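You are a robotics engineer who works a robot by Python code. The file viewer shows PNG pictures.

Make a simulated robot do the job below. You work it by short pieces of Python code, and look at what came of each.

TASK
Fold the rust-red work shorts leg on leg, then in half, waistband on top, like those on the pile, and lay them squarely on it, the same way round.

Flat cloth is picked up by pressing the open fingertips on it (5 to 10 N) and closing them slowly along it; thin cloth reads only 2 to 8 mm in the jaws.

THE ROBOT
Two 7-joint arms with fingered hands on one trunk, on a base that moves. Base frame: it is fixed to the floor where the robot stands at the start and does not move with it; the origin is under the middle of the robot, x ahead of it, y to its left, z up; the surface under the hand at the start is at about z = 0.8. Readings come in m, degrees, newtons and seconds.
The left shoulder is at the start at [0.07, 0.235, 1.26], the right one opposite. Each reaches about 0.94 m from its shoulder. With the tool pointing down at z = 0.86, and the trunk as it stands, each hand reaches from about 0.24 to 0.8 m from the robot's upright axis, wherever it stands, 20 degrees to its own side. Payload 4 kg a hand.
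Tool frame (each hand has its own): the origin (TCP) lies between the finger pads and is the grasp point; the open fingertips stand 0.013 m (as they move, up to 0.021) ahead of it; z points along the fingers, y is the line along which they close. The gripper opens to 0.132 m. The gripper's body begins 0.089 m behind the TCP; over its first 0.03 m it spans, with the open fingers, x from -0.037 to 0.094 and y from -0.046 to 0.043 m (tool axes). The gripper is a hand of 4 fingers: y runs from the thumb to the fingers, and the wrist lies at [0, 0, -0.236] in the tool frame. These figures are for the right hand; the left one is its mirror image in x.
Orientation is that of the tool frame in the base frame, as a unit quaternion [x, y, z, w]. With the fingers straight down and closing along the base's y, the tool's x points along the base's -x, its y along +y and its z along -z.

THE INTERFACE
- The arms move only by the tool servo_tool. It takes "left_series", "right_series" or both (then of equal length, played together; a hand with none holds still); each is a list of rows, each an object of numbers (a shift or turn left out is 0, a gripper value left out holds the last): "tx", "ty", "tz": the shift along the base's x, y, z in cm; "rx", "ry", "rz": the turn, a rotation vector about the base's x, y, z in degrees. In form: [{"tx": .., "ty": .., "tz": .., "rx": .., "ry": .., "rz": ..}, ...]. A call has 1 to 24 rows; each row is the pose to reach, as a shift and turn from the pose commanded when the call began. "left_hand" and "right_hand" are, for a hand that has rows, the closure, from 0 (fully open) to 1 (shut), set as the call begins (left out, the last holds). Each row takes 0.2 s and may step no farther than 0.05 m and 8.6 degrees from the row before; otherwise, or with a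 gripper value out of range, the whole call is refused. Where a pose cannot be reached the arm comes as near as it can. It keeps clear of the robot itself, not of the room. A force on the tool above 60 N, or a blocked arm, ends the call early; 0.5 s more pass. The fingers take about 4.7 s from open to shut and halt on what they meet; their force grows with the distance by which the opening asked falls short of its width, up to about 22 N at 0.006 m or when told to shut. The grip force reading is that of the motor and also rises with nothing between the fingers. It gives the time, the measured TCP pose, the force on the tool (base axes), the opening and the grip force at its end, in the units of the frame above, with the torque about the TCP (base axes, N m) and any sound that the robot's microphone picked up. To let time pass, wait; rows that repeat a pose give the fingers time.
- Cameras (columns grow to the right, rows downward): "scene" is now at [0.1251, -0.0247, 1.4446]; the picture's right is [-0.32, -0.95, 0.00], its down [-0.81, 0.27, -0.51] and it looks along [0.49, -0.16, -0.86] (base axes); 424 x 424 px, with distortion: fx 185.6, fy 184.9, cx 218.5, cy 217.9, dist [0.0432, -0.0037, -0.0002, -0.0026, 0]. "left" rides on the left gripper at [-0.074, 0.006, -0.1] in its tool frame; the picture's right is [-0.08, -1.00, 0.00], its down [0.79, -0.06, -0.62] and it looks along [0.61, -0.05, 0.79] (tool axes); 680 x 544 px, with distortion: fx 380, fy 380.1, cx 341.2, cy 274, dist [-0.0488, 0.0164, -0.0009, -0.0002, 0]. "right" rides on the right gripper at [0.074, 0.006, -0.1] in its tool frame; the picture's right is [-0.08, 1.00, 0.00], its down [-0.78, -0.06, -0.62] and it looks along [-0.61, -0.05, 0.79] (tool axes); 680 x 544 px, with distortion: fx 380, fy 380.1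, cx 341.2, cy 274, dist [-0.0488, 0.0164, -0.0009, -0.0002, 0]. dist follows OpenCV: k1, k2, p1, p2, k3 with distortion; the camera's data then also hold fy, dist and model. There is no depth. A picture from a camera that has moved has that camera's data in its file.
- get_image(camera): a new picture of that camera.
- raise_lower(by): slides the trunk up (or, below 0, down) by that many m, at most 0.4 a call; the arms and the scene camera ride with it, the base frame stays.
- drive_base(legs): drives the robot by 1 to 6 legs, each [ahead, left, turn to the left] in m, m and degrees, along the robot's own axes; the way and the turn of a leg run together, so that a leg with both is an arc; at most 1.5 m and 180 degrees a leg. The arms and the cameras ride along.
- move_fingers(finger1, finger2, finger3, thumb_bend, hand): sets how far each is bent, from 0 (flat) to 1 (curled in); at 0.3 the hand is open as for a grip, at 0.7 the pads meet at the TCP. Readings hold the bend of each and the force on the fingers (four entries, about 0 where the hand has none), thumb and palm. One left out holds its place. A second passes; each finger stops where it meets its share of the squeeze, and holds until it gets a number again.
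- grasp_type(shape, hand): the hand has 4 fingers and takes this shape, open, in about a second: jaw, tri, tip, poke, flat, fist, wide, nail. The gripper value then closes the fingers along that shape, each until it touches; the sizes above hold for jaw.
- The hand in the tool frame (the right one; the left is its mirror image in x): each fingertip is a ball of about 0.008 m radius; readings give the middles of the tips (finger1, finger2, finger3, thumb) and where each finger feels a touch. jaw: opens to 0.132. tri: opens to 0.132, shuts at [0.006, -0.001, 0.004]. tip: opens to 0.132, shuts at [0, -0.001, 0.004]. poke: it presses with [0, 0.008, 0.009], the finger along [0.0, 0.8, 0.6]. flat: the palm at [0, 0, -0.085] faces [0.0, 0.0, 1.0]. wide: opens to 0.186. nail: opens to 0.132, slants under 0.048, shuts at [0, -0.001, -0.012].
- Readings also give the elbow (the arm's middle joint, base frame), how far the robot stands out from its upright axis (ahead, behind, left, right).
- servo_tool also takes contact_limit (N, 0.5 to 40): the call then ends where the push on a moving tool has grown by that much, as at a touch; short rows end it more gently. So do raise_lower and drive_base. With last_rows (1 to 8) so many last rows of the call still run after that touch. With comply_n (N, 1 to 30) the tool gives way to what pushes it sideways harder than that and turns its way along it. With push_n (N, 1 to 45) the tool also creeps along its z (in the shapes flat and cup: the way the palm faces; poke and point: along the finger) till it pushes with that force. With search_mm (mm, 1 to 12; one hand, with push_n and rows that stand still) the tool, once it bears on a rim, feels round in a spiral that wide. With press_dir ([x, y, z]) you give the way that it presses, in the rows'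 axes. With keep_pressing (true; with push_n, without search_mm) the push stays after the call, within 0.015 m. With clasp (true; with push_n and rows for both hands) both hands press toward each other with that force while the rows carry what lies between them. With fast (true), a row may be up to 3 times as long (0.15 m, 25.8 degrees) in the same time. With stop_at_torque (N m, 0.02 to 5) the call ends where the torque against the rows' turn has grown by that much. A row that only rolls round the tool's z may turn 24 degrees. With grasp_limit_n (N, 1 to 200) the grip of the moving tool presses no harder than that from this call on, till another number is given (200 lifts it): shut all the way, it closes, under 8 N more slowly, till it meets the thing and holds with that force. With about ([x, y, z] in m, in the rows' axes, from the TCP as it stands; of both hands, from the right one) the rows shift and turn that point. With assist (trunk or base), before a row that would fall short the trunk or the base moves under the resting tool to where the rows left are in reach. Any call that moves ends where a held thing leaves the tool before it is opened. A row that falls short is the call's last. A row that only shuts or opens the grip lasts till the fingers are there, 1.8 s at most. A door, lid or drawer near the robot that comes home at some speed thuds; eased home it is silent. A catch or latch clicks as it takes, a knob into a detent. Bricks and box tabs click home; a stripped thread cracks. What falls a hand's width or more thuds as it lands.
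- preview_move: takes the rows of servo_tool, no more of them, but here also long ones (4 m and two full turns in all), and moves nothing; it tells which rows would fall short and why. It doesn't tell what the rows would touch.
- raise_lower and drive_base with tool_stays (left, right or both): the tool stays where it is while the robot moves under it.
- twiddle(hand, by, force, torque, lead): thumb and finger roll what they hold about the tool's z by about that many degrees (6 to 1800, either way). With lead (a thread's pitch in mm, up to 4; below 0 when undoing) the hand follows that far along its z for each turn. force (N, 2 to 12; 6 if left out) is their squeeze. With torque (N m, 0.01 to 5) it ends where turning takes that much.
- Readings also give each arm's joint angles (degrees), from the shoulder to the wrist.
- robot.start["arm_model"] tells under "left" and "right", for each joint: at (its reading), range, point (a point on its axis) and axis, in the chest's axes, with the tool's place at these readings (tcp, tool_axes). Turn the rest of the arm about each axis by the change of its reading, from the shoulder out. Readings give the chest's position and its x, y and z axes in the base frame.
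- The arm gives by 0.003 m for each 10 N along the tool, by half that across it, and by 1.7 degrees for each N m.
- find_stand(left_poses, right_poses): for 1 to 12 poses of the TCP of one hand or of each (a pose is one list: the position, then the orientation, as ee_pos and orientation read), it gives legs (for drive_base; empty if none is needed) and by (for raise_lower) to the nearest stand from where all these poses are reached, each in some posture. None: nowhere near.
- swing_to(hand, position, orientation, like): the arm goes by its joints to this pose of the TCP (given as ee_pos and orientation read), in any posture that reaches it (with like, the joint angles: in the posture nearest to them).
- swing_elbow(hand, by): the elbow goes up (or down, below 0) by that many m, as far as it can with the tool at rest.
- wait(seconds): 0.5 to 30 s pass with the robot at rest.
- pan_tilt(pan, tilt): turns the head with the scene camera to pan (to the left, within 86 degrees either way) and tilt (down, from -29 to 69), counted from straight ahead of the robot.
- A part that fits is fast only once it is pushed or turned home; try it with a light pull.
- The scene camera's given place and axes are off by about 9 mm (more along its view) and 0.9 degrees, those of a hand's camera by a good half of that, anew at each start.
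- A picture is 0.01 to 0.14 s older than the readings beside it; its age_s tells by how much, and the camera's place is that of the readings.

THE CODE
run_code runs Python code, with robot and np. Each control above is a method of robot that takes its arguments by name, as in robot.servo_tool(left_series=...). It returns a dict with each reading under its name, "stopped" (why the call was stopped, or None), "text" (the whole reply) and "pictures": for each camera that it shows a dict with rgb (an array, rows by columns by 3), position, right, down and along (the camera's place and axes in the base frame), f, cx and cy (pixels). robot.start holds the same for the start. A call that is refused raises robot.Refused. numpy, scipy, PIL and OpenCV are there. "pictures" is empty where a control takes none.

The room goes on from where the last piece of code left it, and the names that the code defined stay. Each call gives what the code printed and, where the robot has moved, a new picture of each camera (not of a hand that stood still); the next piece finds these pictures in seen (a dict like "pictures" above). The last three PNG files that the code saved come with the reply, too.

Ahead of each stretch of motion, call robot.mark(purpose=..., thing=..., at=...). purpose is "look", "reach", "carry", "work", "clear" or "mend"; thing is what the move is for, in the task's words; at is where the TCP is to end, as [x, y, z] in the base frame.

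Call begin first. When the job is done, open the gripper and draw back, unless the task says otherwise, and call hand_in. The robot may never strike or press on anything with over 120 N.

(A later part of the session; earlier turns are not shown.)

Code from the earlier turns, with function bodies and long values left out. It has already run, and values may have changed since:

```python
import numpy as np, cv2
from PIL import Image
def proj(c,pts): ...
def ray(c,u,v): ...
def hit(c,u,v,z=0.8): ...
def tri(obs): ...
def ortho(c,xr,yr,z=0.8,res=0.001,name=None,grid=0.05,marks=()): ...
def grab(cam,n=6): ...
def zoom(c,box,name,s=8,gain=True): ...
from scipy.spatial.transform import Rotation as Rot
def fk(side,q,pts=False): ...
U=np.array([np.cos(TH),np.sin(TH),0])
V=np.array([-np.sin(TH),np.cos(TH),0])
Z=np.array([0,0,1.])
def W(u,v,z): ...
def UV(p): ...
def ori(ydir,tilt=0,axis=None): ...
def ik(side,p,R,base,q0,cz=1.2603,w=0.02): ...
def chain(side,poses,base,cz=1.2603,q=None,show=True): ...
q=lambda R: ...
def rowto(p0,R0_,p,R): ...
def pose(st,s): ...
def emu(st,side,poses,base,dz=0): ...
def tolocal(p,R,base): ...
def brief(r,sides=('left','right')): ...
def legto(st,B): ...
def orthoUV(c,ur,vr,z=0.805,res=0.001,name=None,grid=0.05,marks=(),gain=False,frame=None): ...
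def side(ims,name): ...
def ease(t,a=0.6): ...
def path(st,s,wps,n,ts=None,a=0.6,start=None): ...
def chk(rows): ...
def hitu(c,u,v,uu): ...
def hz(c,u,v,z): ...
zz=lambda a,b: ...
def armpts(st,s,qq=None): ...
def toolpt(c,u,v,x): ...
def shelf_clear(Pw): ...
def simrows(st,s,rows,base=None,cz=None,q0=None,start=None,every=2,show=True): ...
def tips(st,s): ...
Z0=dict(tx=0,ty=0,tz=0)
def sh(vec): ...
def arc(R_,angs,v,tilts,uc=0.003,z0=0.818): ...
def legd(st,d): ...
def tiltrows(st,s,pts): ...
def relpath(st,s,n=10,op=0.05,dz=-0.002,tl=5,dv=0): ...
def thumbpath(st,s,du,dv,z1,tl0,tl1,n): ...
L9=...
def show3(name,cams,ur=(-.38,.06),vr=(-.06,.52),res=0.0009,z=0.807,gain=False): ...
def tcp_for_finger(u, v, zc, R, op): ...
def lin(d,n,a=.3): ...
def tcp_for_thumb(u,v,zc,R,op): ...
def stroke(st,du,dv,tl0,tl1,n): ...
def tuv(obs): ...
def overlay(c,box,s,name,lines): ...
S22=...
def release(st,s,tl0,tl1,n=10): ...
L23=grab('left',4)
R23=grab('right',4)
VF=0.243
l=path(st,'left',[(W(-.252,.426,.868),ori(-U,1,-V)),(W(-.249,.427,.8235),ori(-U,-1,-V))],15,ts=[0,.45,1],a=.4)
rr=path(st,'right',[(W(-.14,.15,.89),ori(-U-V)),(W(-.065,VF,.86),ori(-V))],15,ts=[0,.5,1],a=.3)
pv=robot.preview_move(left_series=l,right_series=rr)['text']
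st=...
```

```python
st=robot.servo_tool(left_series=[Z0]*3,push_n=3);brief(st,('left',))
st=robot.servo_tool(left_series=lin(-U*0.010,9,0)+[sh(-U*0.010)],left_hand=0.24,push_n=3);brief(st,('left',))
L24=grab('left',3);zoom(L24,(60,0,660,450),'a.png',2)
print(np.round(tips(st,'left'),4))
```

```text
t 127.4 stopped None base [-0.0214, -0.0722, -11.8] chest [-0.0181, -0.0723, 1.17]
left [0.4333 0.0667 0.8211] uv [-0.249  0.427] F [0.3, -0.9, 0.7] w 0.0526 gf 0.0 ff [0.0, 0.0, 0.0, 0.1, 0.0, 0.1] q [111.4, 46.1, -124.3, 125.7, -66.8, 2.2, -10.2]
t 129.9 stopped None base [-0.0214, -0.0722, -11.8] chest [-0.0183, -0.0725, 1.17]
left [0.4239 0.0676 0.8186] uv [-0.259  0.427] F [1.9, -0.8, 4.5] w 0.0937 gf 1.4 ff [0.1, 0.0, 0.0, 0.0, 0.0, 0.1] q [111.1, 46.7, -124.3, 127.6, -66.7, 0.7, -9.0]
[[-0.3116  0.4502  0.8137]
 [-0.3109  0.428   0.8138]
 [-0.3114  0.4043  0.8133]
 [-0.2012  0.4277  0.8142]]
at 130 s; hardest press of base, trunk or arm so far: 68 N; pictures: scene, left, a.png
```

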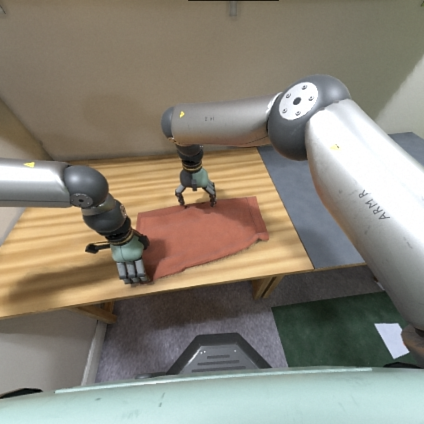

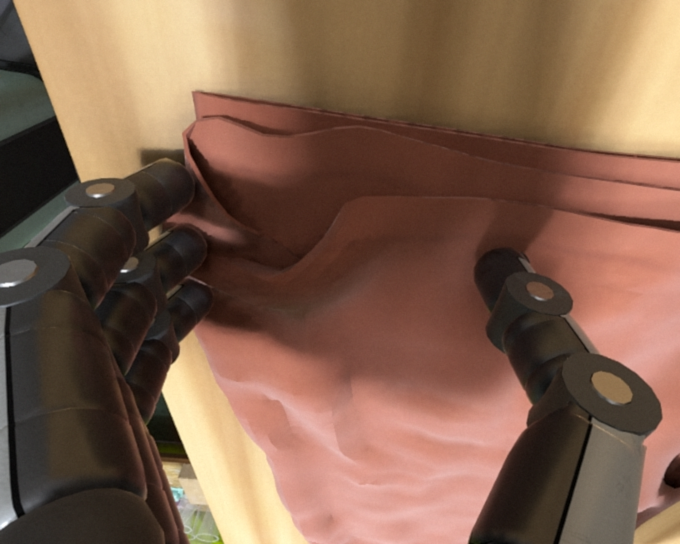

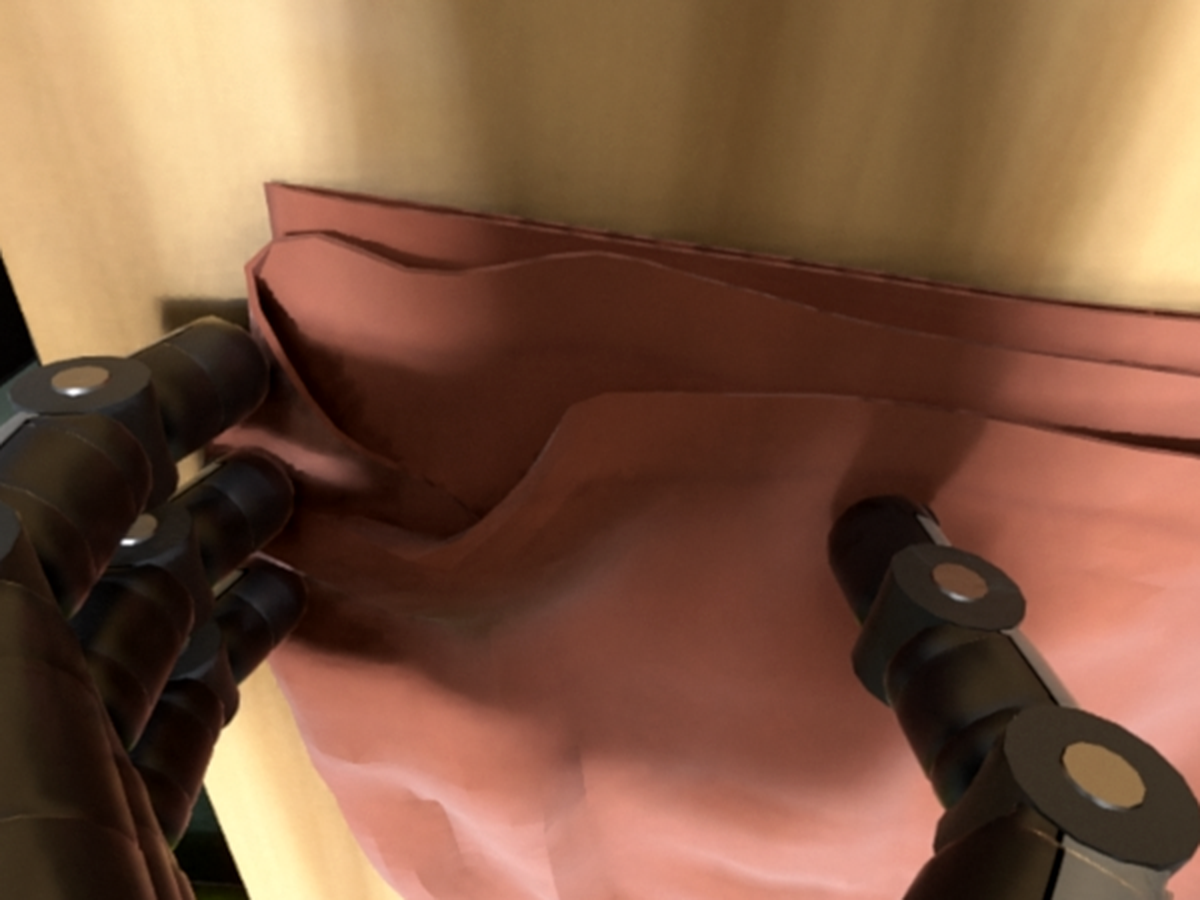

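```python
VF=0.243
p0,R0c=pose(st,'left')
l=path(st,'left',[(p0+Z*0.05,ori(-U)),(W(-.25,.32,.885),ori(-U-V)),(W(-.243,VF,.86),ori(-V))],16,ts=[0,.22,.61,1],a=.3)
print(chk(l));simrows(st,'left',l,every=5)
pv=robot.preview_move(left_series=l)['text'];print(pv)
if chk(l)[1]>8.6:
    l=path(st,'left',[(p0+Z*0.05,ori(-U-.1*V)),(W(-.25,.32,.885),ori(-U-1.1*V)),(W(-.243,VF,.86),ori(-V))],17,ts=[0,.2,.6,1],a=.2);print(chk(l))
if pv.startswith('every') and chk(l)[1]<8.6:
    robot.mark(purpose='reach',thing='middle of the once-folded rust-red work shorts',at=[float(x) for x in W(-.243,VF,.82)])
    st=robot.servo_tool(left_series=l,left_hand=0.3);brief(st)
    S25=grab('scene',6);L25=grab('left',3);R25=grab('right',3)
    zoom(S25,(100,180,290,310),'c.png',7,gain=True)
    show3('a.png',[S25,L25,R25],z=0.809)
```

```text
(np.float64(2.69), np.float64(8.42))
left 0 [-0.259  0.427  0.832] [ 111.   47. -122.  128.  -68.    2.   -9.] e 0.000 elb [-0.33  0.68  1.25] w5 [-0.26  0.43  1.15] clear 0.315
left 5 [-0.257  0.404  0.878] [ 119.   43. -122.  129.  -68.    9.   12.] e 0.000 elb [-0.33  0.66  1.29] w5 [-0.27  0.4   1.19] clear 0.300
left 10 [-0.248  0.297  0.883] [ 118.   24. -119.  121.  -63.   14.   65.] e 0.000 elb [-0.29  0.56  1.31] w5 [-0.27  0.3   1.2 ] clear 0.258
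left 15 [-0.243  0.243  0.86 ] [ 113.   15. -117.  114.  -62.   13.  101.] e 0.000 elb [-0.27  0.5   1.29] w5 [-0.26  0.25  1.17] clear 0.245
every row is in reach
left fingertips at the last pose, as now bent (base frame): [[0.385, -0.167, 0.853], [0.408, -0.17, 0.852], [0.43, -0.173, 0.852], [0.422, -0.06, 0.853]]
t 130.9 stopped stopped in row 3 (left hand): the held thing left the tool; the commanded pose is now the measured one base [-0.0215, -0.0722, -11.8] chest [-0.0184, -0.0723, 1.17]
left [0.423  0.0679 0.8559] uv [-0.259  0.427] F [-0.1, -0.2, -0.1] w 0.0916 gf 0.1 ff [0.0, 0.0, 0.0, 0.1, 0.1, 0.1] q [115.4, 47.9, -121.5, 129.3, -70.2, 6.3, -7.9]
right [ 0.5926 -0.1392  0.8608] uv [-0.064  0.244] F [-0.4, -0.1, 0.0] w 0.0916 gf 0.1 ff [0.0, 0.0, 0.0, 0.1, 0.1, 0.0] q [106.9, -13.7, -129.1, 55.0, -62.0, 37.5, -112.0]
at 131 s; hardest press of base, trunk or arm so far: 68 N; pictures: scene, left, c.png, a.png
```

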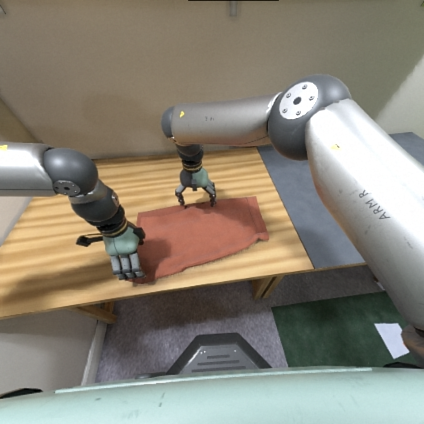

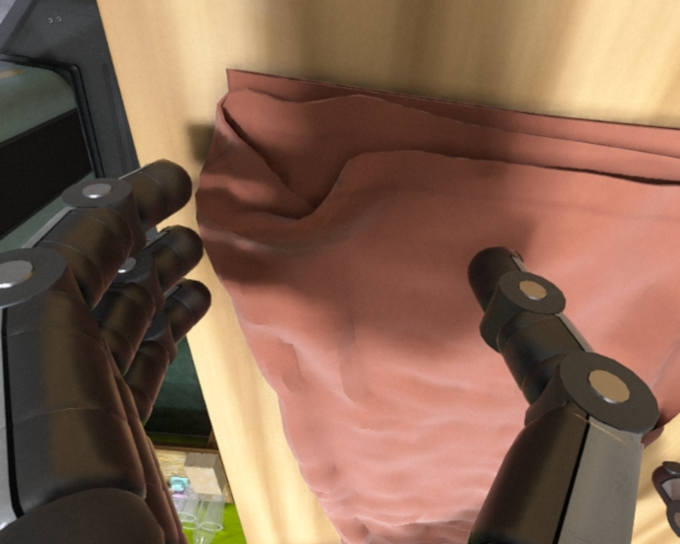

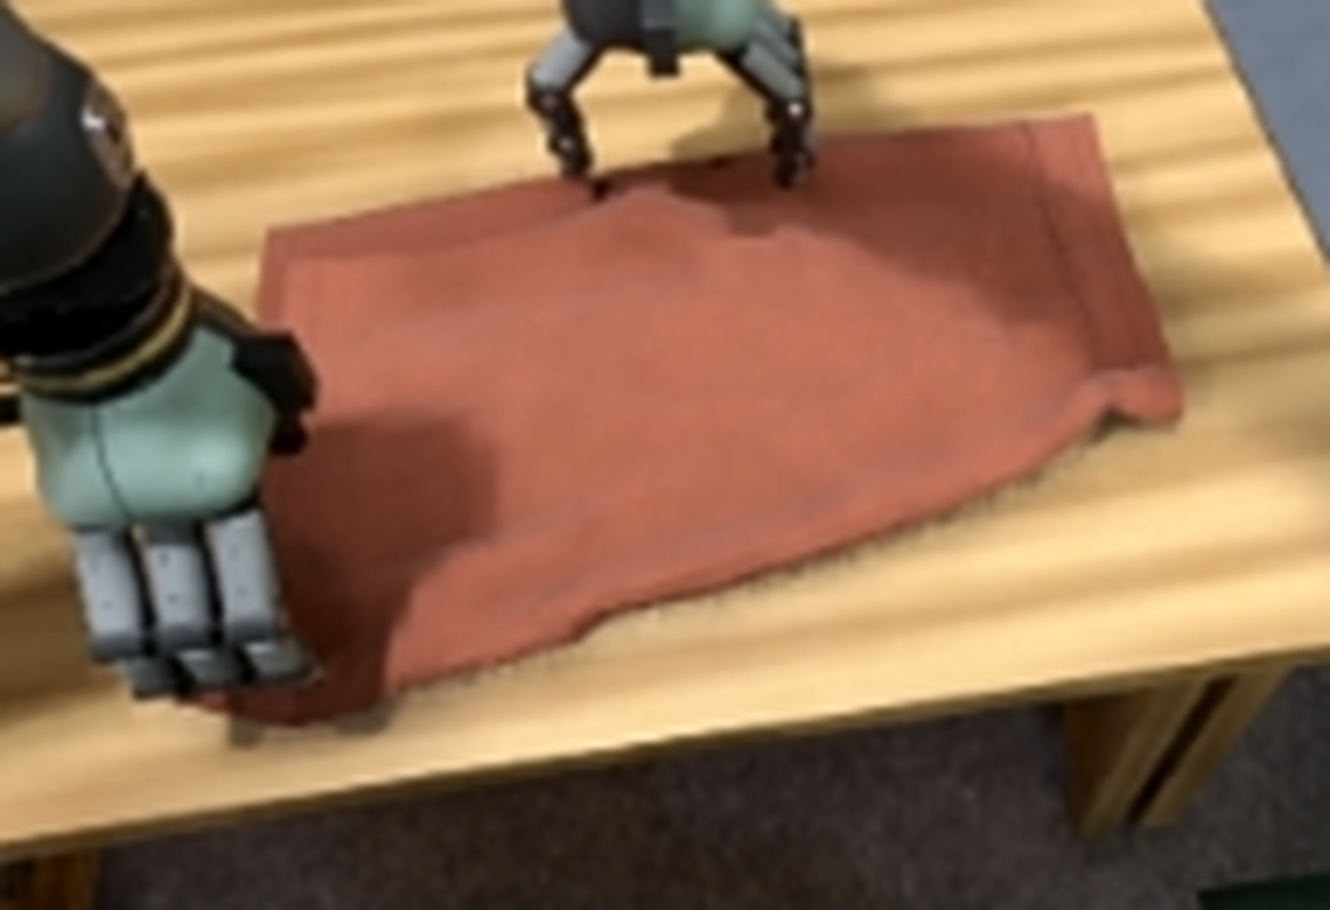

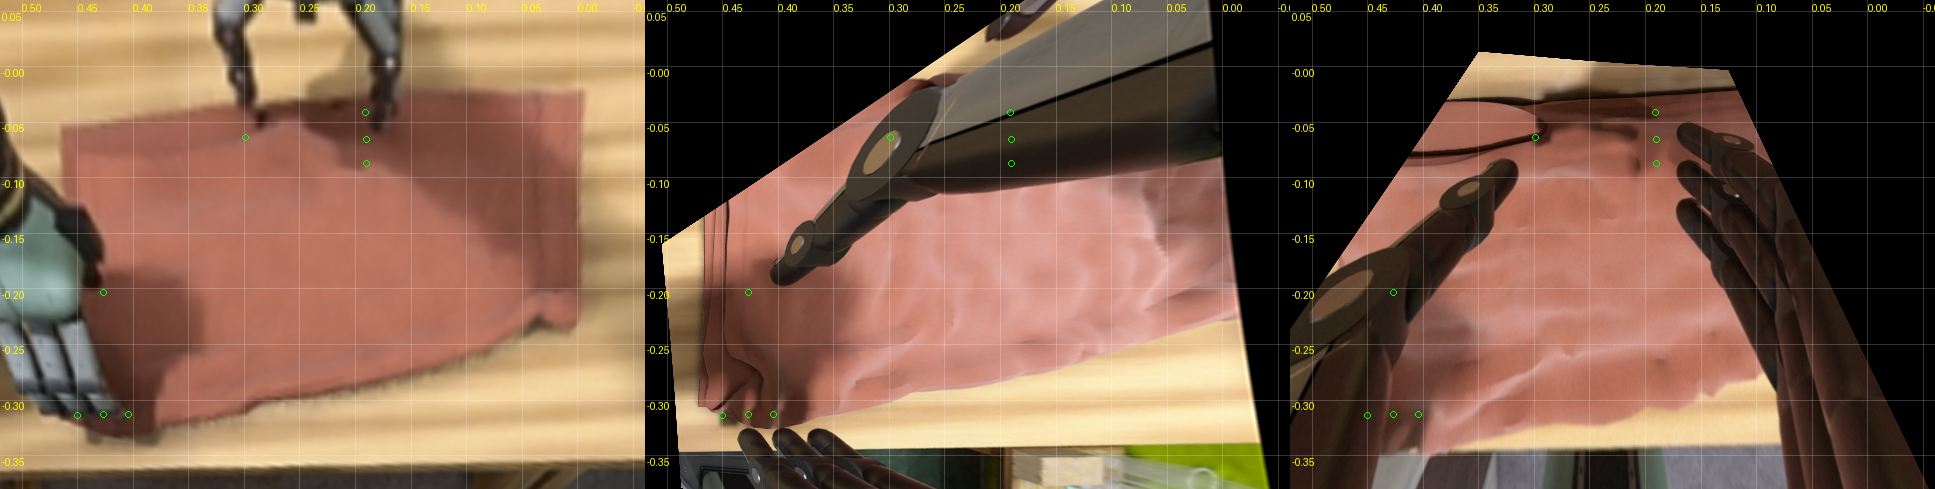

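```python
VF=0.240
l=path(st,'left',[(W(-.255,.33,.875),ori(-U-V)),(W(-.250,VF,.845),ori(-V))],14,ts=[0,.5,1],a=.3)
rr=path(st,'right',[(W(-.073,VF,.845),ori(-V))],14)
print(chk(l))
pv=robot.preview_move(left_series=l,right_series=rr)['text'];print(pv)
if pv.startswith('every') and chk(l)[1]<8.6:
    st=robot.servo_tool(left_series=l,right_series=rr);brief(st)
    S25=grab('scene',6);L25=grab('left',3);R25=grab('right',3)
    show3('a.png',[S25,L25,R25],z=0.809)
```

```text
(np.float64(1.57), np.float64(7.5))
every row is in reach
left fingertips at the last pose, as now bent (base frame): [[0.378, -0.17, 0.839], [0.401, -0.173, 0.839], [0.424, -0.176, 0.84], [0.416, -0.064, 0.841]]
right fingertips at the last pose, as now bent (base frame): [[0.599, -0.199, 0.839], [0.576, -0.196, 0.839], [0.553, -0.193, 0.84], [0.59, -0.088, 0.841]]
t 134.1 stopped None base [-0.0214, -0.0722, -11.8] chest [-0.0179, -0.0734, 1.1702]
left [ 0.408  -0.12    0.8451] uv [-0.25   0.239] F [-0.2, -0.5, -0.1] w 0.0918 gf 0.1 ff [0.0, 0.0, 0.1, 0.0, 0.0, 0.0] q [106.1, 16.9, -110.5, 114.5, -69.4, 7.4, 100.6]
right [ 0.5834 -0.1426  0.845 ] uv [-0.073  0.239] F [-0.7, -0.1, -0.4] w 0.0916 gf 0.0 ff [0.0, 0.1, 0.0, 0.0, 0.0, 0.0] q [106.1, -10.9, -127.2, 60.1, -60.7, 32.9, -109.9]
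at 134 s; hardest press of base, trunk or arm so far: 68 N; pictures: scene, right, left, a.png
```

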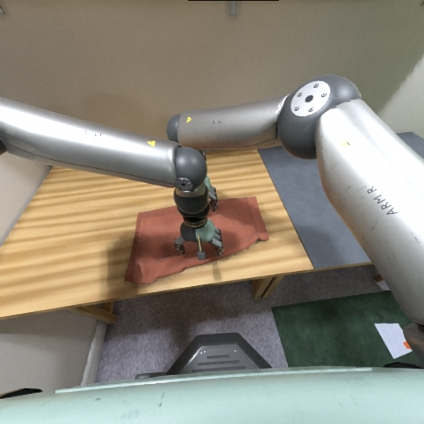

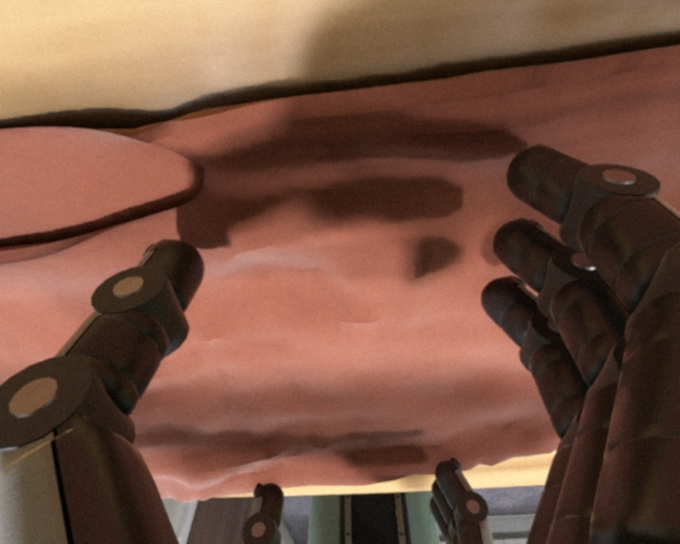

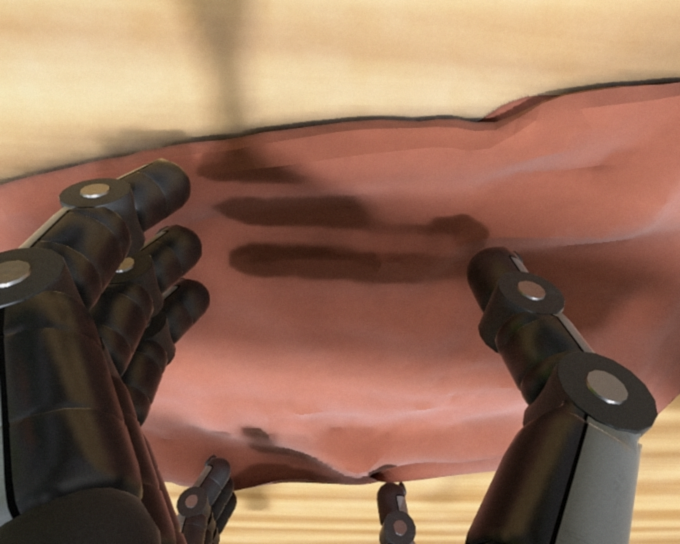

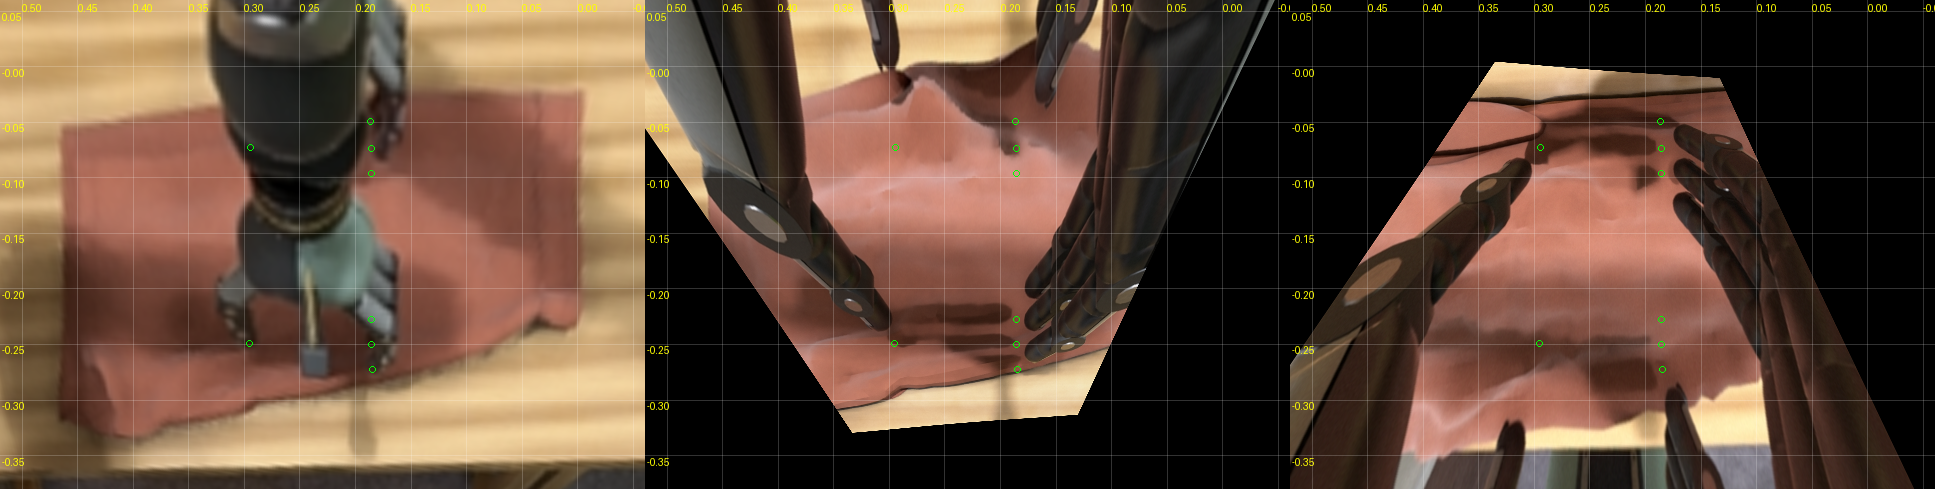

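```python
l=path(st,'left',[(W(-.242,VF,.832),ori(-V)),(W(-.242,VF,.8205),ori(-V))],5,ts=[0,.55,1],a=.2)
rr=path(st,'right',[(W(-.075,VF,.832),ori(-V)),(W(-.075,VF,.8205),ori(-V))],5,ts=[0,.55,1],a=.2)
st=robot.servo_tool(left_series=l,right_series=rr,contact_limit=5);brief(st)
st=robot.servo_tool(left_series=[Z0]*3,right_series=[Z0]*3,push_n=9);brief(st)
robot.mark(purpose='reach',thing='pinch the half-way line of the rust-red work shorts',at=[float(x) for x in W(-.242,VF,.819)])
st=robot.servo_tool(left_series=[Z0]*18,right_series=[Z0]*18,left_hand=0.985,right_hand=0.985,push_n=9);brief(st)
print(np.round(tips(st,'left'),4),np.round(tips(st,'right'),4))
S26=grab('scene',6);L26=grab('left',3);R26=grab('right',3)
side([Image.fromarray(c['rgb'][0:420,130:560]).resize((860,840),Image.LANCZOS) for c in (L26,R26)],'a.png')
zoom(S26,(100,180,290,310),'c.png',7,gain=True)
```

```text
t 135.7 stopped None base [-0.0214, -0.0722, -11.8] chest [-0.018, -0.0734, 1.1712]
left [ 0.4159 -0.1197  0.8205] uv [-0.242  0.24 ] F [0.0, -0.1, 0.6] w 0.0918 gf 0.1 ff [0.0, 0.0, 0.0, 0.1, 0.0, 0.1] q [104.0, 16.3, -113.3, 112.1, -67.2, 5.0, 98.5]
right [ 0.5812 -0.1416  0.8199] uv [-0.075  0.24 ] F [-0.3, -0.2, 0.5] w 0.0916 gf 0.0 ff [0.0, 0.1, 0.1, 0.0, 0.1, 0.1] q [102.3, -11.4, -126.2, 57.7, -62.1, 29.9, -111.3]
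t 136.8 stopped None base [-0.0214, -0.0722, -11.8] chest [-0.0199, -0.0726, 1.1712]
left [ 0.4157 -0.1193  0.8182] uv [-0.242  0.241] F [-0.3, 1.0, 8.3] w 0.0924 gf 0.0 ff [0.0, 0.1, 0.1, 0.0, 0.0, 0.0] q [103.5, 16.3, -113.4, 111.6, -67.0, 4.9, 98.0]
right [ 0.5815 -0.1414  0.8173] uv [-0.075  0.24 ] F [-0.3, 0.6, 7.9] w 0.0923 gf 0.0 ff [0.0, 0.1, 0.0, 0.0, 0.0, 0.0] q [101.8, -12.1, -126.8, 56.7, -62.1, 30.1, -111.5]
t 145.4 stopped None base [-0.0214, -0.0722, -11.8] chest [-0.0201, -0.0736, 1.1713]
left [ 0.4161 -0.121   0.8192] uv [-0.242  0.239] F [-0.2, -1.5, 8.1] w 0.0085 gf 21.7 ff [0.0, 0.0, 0.1, 0.1, 0.0, 0.0] q [103.5, 15.9, -113.1, 111.3, -67.5, 5.1, 97.9]
right [ 0.5816 -0.1423  0.8178] uv [-0.075  0.239] F [-2.8, -1.5, 9.7] w 0.0043 gf 22.3 ff [0.1, 0.0, 0.0, 0.0, 0.0, 0.0] q [101.8, -11.7, -126.6, 56.9, -61.8, 30.1, -111.6]
[[-0.2646  0.2425  0.8148]
 [-0.241   0.2351  0.8146]
 [-0.2191  0.2394  0.8151]
 [-0.2412  0.2591  0.8166]] [[-0.052   0.2391  0.814 ]
 [-0.0747  0.236   0.8123]
 [-0.0973  0.2389  0.8139]
 [-0.0746  0.2567  0.8146]]
at 145 s; hardest press of base, trunk or arm so far: 68 N; pictures: scene, right, left, a.png, c.png
```

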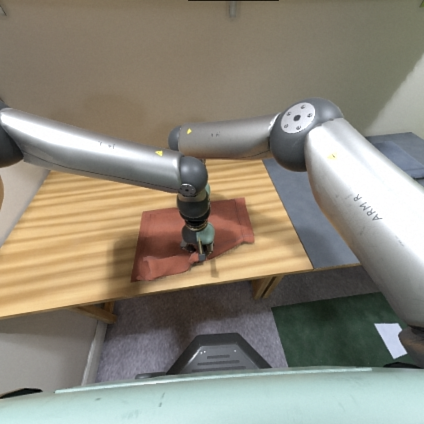

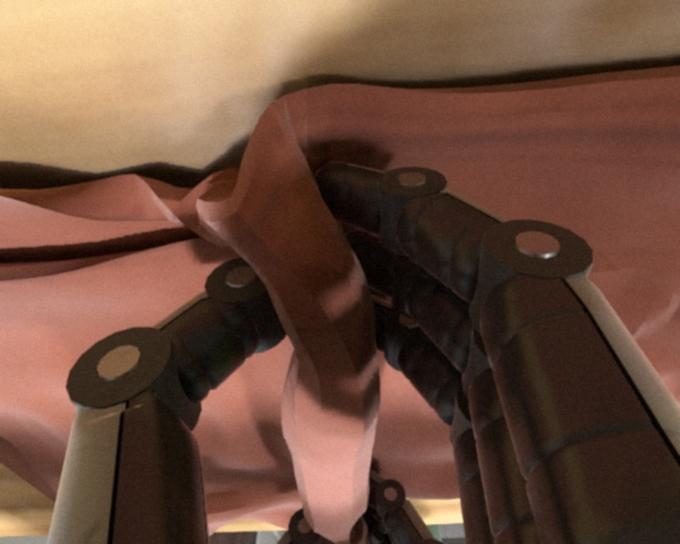

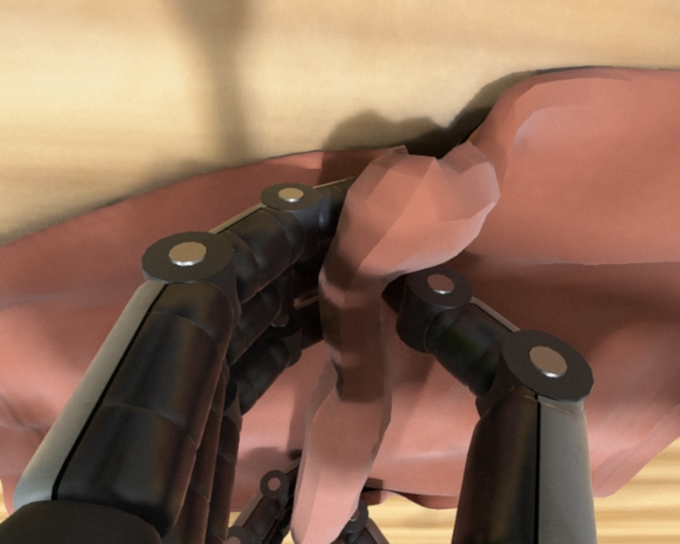

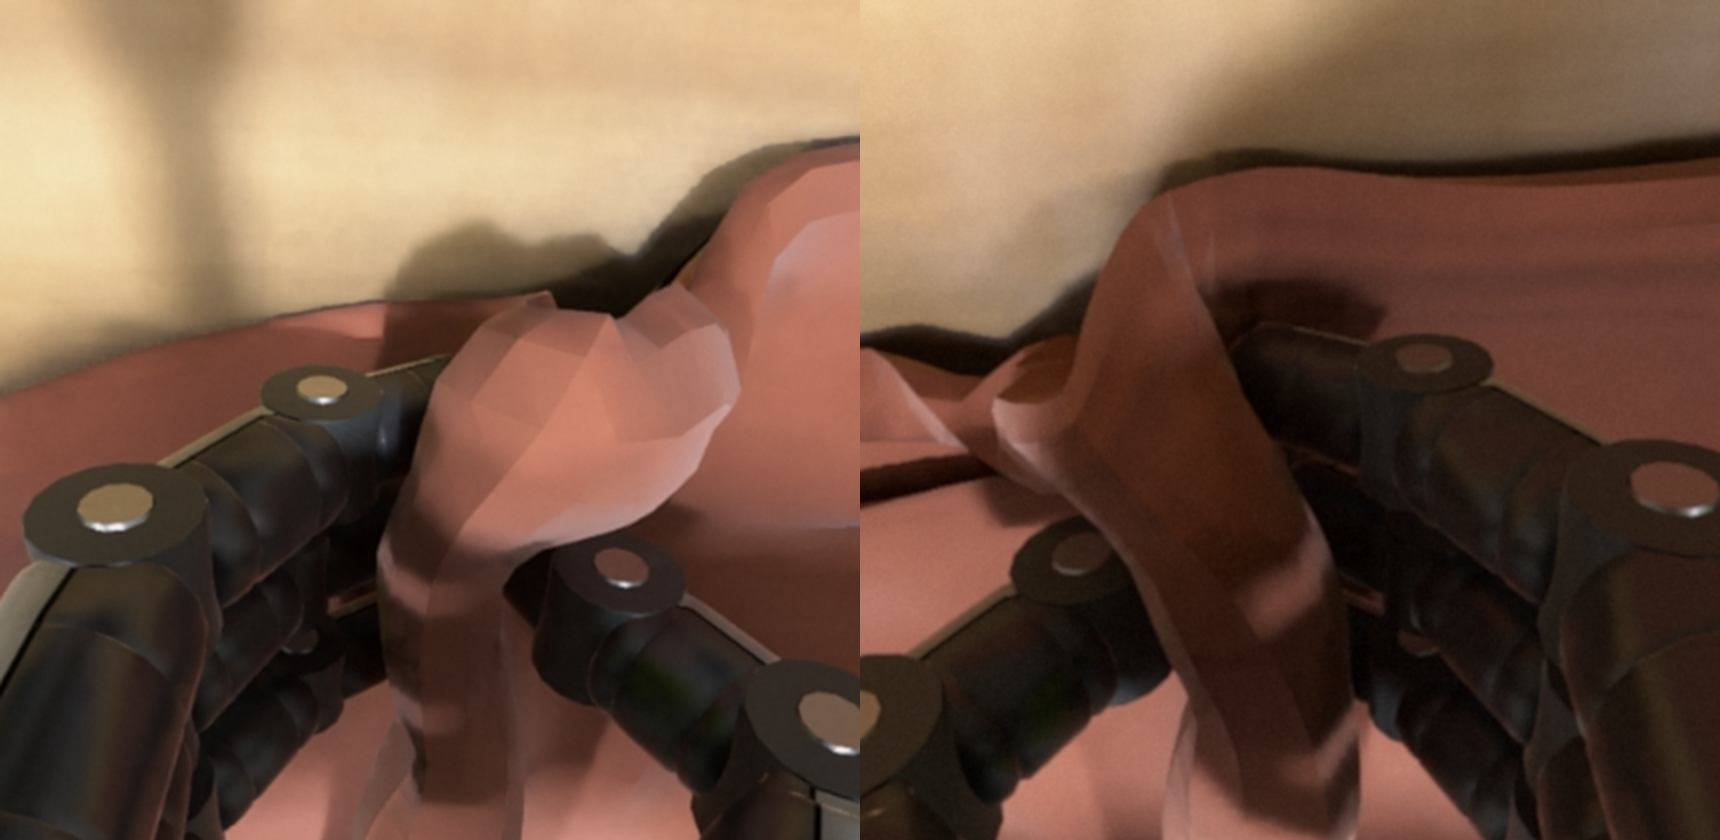

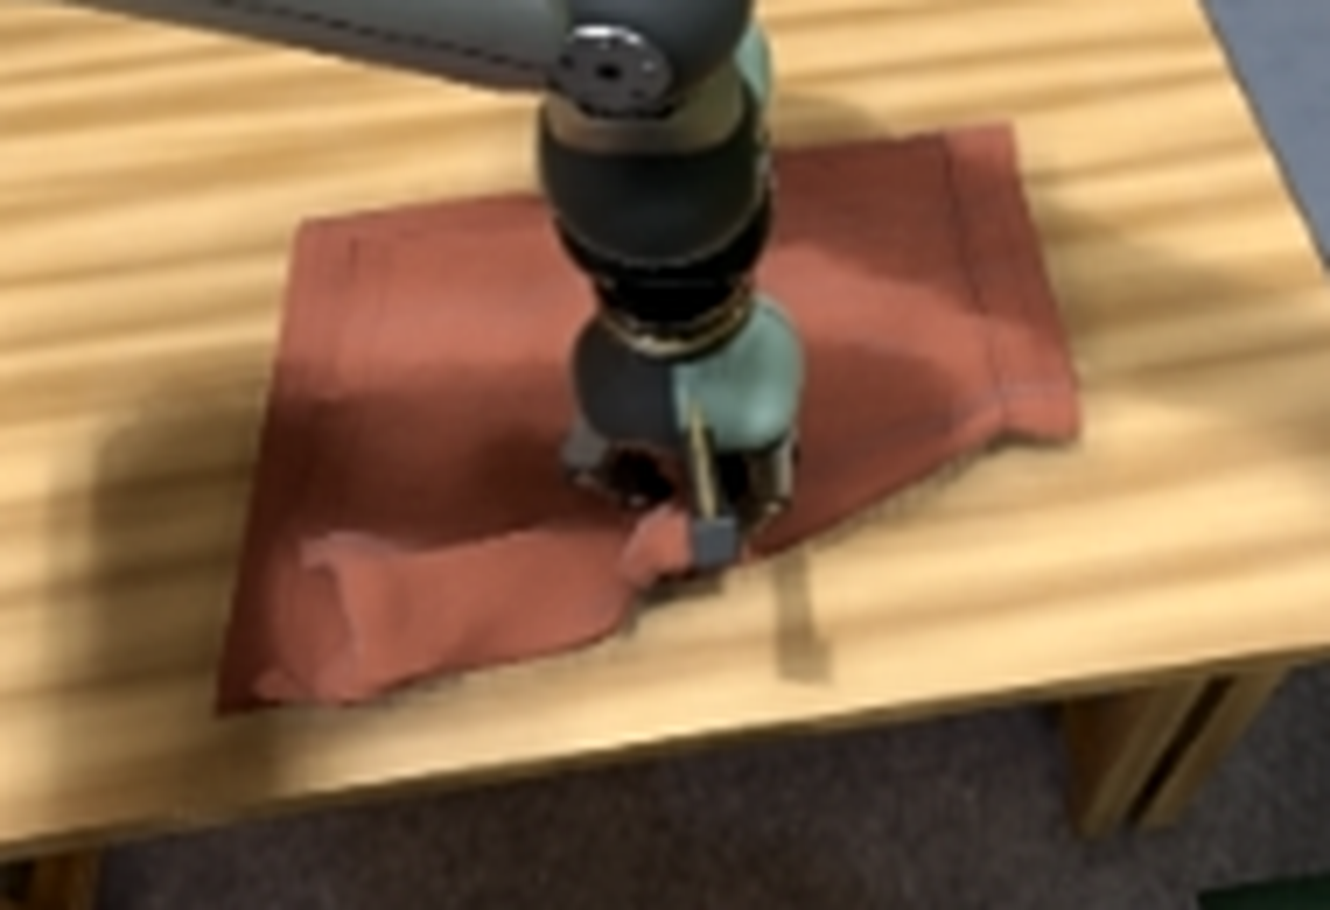

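```python
side([orthoUV(S22,(-1.1,0.1),(-1.4,0.6),z=0.0,res=0.002,grid=0.1)],'a.png')
side([orthoUV(c,(-1.6,0.1),(-1.9,0.2),z=0.0,res=0.003,grid=0.2) for c in (L23,L9)],'b.png')
zoom(S22,(330,230,424,380),'c.png',8,gain=False)
for px in [(375,324),(398,323),(415,348),(394,359),(255,298),(266,298),(377,281),(108,322)]:print(px,hz(S22,*px,0).round(3))
print(UV(np.array(st['chest position'])))
```

```text
(375, 324) [-0.461 -0.79   0.   ]
(398, 323) [-0.47  -0.934  0.   ]
(415, 348) [-0.596 -0.937  0.   ]
(394, 359) [-0.631 -0.782  0.   ]
(255, 298) [-0.227 -0.081  0.   ]
(266, 298) [-0.236 -0.156  0.   ]
(377, 281) [-0.212 -0.979  0.   ]
(108, 322) [-0.243  0.881  0.   ]
[-0.68031858  0.22906025]
at 145 s; hardest press of base, trunk or arm so far: 68 N; pictures: a.png, b.png, c.png
```

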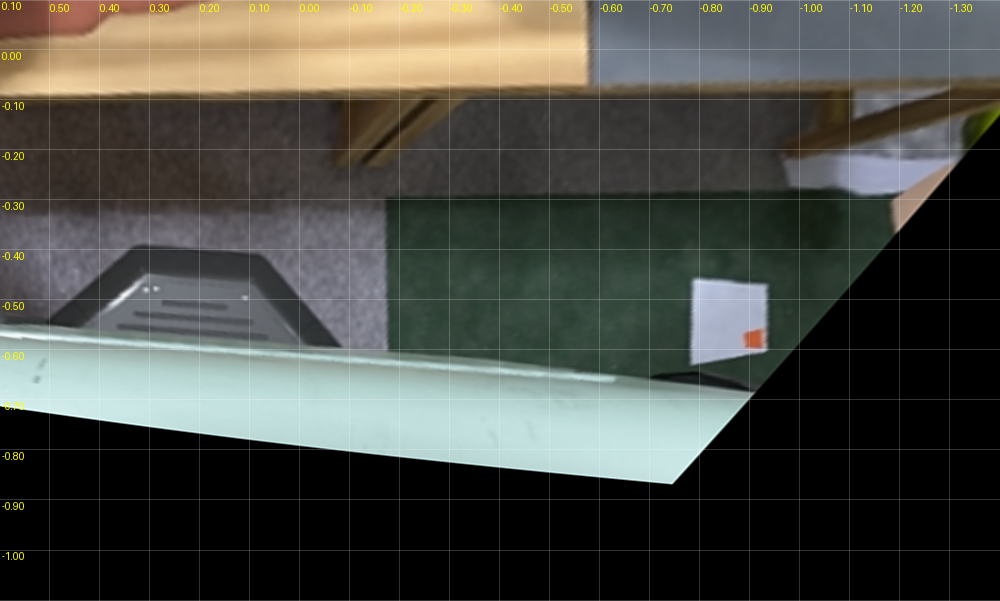

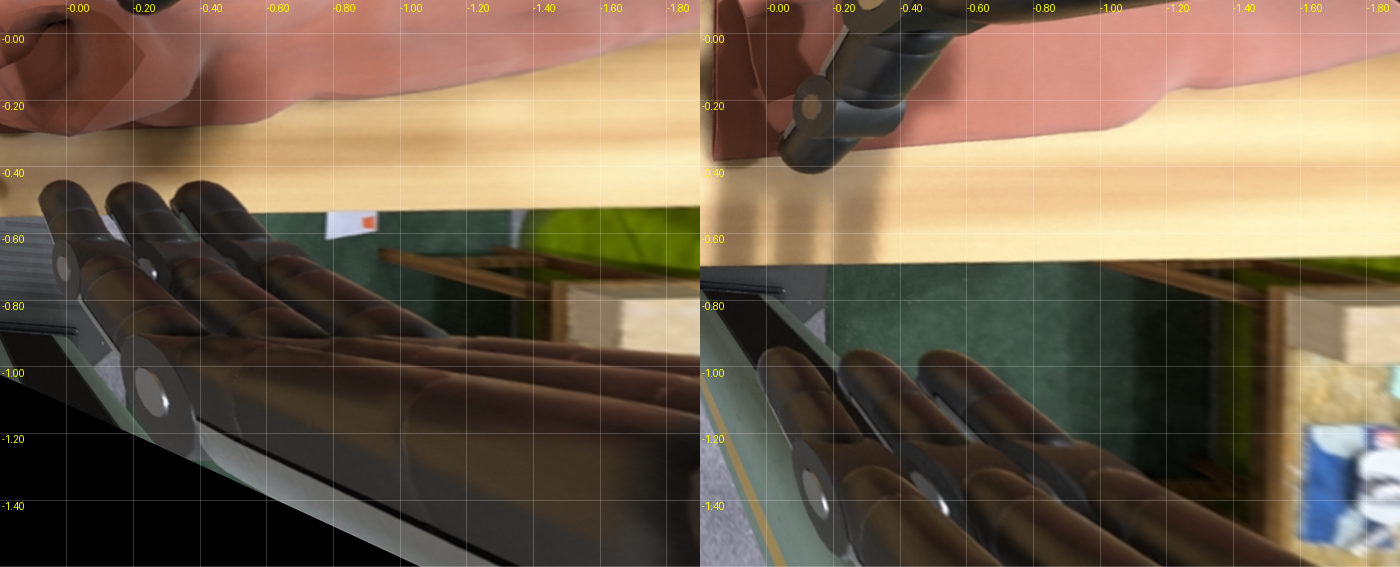

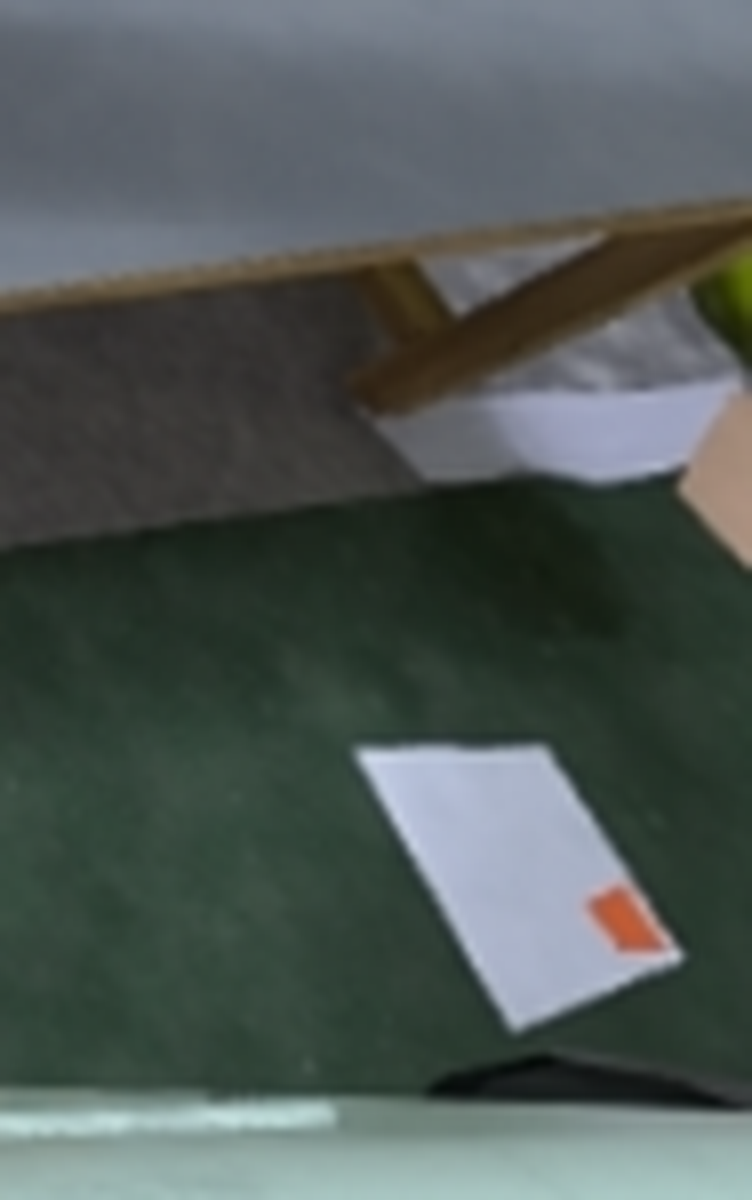

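```python
pL,RLc=pose(st,'left');pRr,RRc=pose(st,'right')
l=path(st,'left',[(pL+Z*0.13,RLc),(pL+Z*0.265-U*0.02,RLc)],14,ts=[0,.5,1]);rr=path(st,'right',[(pRr+Z*0.13,RRc),(pRr+Z*0.265-U*0.02,RRc)],14,ts=[0,.5,1])
simrows(st,'left',l,every=7);simrows(st,'right',rr,every=7)
pv=robot.preview_move(left_series=l,right_series=rr)['text'];print(pv)
if pv.startswith('every'):
    robot.mark(purpose='work',thing='fold the rust-red work shorts in half',at=[float(x) for x in pL+Z*0.265-U*0.02])
    st=robot.servo_tool(left_series=l,right_series=rr);brief(st)
    S27=grab('scene',6);L27=grab('left',3);R27=grab('right',3)
    zoom(S27,(100,130,290,310),'c.png',7,gain=True)
```

```text
left 0 [-0.242  0.239  0.828] [ 108.   14. -118.  112.  -62.    9.   99.] e 0.000 elb [-0.26  0.49  1.27] w5 [-0.25  0.24  1.14] clear 0.247
left 7 [-0.243  0.239  0.975] [ 129.   16. -115.  114.  -63.   29.  101.] e 0.000 elb [-0.32  0.51  1.38] w5 [-0.28  0.25  1.28] clear 0.268
left 13 [-0.262  0.239  1.084] [ 143.   17. -112.  112.  -65.   45.  100.] e 0.000 elb [-0.38  0.52  1.44] w5 [-0.32  0.25  1.38] clear 0.242
right 0 [-0.075  0.239  0.827] [ 101.  -12. -125.   55.  -64.   30. -114.] e 0.000 elb [-0.29  0.06  1.22] w5 [-0.11  0.26  1.13] clear 0.242
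right 7 [-0.076  0.239  0.973] [ 121.  -13. -130.   60.  -62.   49. -110.] e 0.000 elb [-0.33  0.07  1.32] w5 [-0.13  0.26  1.26] clear 0.149
right 13 [-0.095  0.239  1.083] [ 135.  -14. -136.   62.  -57.   64. -107.] e 0.000 elb [-0.38  0.08  1.39] w5 [-0.16  0.26  1.35] clear 0.086
left hand would fall short: row 13, 14 (row 13: the arm would meet the other arm; short by 0.012 m and 0.0 degrees; another posture of the arm reaches the last pose; with assist the robot looks for a place from which the rows are in reach)
right hand would fall short: row 13 (row 13: the arm would meet the other arm; short by 0.008 m and 0.0 degrees; another posture of the arm reaches the last pose; with assist the robot looks for a place from which the rows are in reach)
left fingertips at the last pose, as now bent (base frame): [[0.374, -0.11, 1.076], [0.396, -0.121, 1.075], [0.419, -0.12, 1.076], [0.399, -0.097, 1.078]]
right fingertips at the last pose, as now bent (base frame): [[0.584, -0.142, 1.074], [0.561, -0.143, 1.073], [0.539, -0.137, 1.075], [0.564, -0.122, 1.076]]
at 145 s; hardest press of base, trunk or arm so far: 68 N; pictures: scene
```

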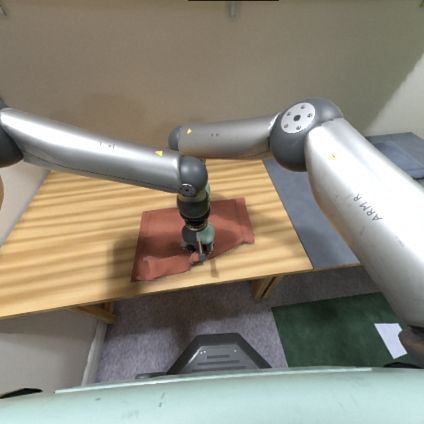

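```python
def pairpose(c_uv,z,yaw,half=0.0835,tilt=0):
    # yaw 0: as gripped (right hand at +U); yaw -90: right hand at -V, thumbs toward the wall
    Rz=Rot.from_euler('z',yaw,degrees=True).as_matrix();d=Rz@U;c=W(c_uv[0],c_uv[1],z)
    R=Rot.from_rotvec(d*np.radians(tilt)).as_matrix()@Rz@ori(-V)
    return (c-d*half,R),(c+d*half,R)
def pairrows(st,seq,dz=0):
    out=[[],[]]
    for k,s in enumerate(('left','right')):
        p0,R0_=pose(st,s)
        out[k]=[rowto(p0,R0_,x[k][0]-Z*dz,x[k][1]) for x in seq]
    return out
def liftseq(n=20):
    seq=[]
    for k in range(1,n+1):
        t=ease(k/n,.4)
        z=0.939+0.146*np.sin(min(1,t/0.5)*np.pi/2)
        s=np.clip((t-0.22)/0.78,0,1);s=ease(s,.5)
        seq.append(pairpose((-.1585-.12*s,.239+.0*s),z,-84.5*s))
    return seq
l,rr=pairrows(st,liftseq(22),dz=0.12);print(chk(l),chk(rr))
print(robot.preview_move(left_series=l,right_series=rr)['text'])
print(pairpose((0,0),1,-90,tilt=20)[0][1].round(2),ori(-U,20,-V).round(2))
```

```text
(np.float64(1.77), np.float64(7.64)) (np.float64(2.0), np.float64(7.64))
every row is in reach
left fingertips at the last pose, as now bent (base frame): [[0.387, -0.009, 0.957], [0.378, -0.031, 0.956], [0.382, -0.054, 0.956], [0.402, -0.032, 0.959]]
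right fingertips at the last pose, as now bent (base frame): [[0.376, -0.222, 0.957], [0.372, -0.199, 0.955], [0.376, -0.176, 0.957], [0.393, -0.2, 0.958]]
[[-0.13 -0.93  0.34]
 [-0.99  0.12 -0.04]
 [ 0.   -0.34 -0.94]] [[-0.13 -0.93  0.34]
 [-0.99  0.12 -0.04]
 [ 0.   -0.34 -0.94]]
at 145 s; hardest press of base, trunk or arm so far: 68 N; pictures: scene
```

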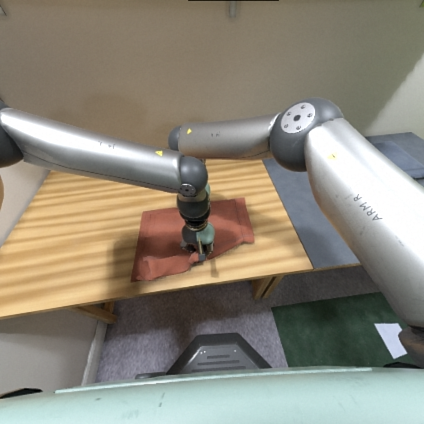

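```python
robot.mark(purpose='work',thing='fold the rust-red work shorts in half',at=[float(x) for x in W(-.28,.32,1.085)])
st=robot.raise_lower(by=0.12);brief(st)
S27=grab('scene',6);L27=grab('left',3);R27=grab('right',3)
zoom(S27,(120,160,290,310),'c.png',8,gain=True)
```

```text
t 147.5 stopped None base [-0.0214, -0.0722, -11.8] chest [-0.0171, -0.0733, 1.2899]
left [ 0.4163 -0.1193  0.9343] uv [-0.242  0.241] F [1.7, -0.4, -0.9] w 0.0083 gf 21.9 ff [0.0, 0.0, 0.0, 0.0, 0.0, 0.0] q [103.4, 16.0, -113.4, 111.7, -67.2, 4.8, 98.2]
right [ 0.5817 -0.1409  0.9325] uv [-0.075  0.241] F [-2.2, 0.4, -1.2] w 0.0038 gf 22.0 ff [0.0, 0.1, 0.0, 0.0, 0.0, 0.0] q [101.7, -11.6, -126.3, 57.4, -61.8, 29.6, -111.4]
at 148 s; hardest press of base, trunk or arm so far: 68 N; pictures: scene, right, left, c.png
```

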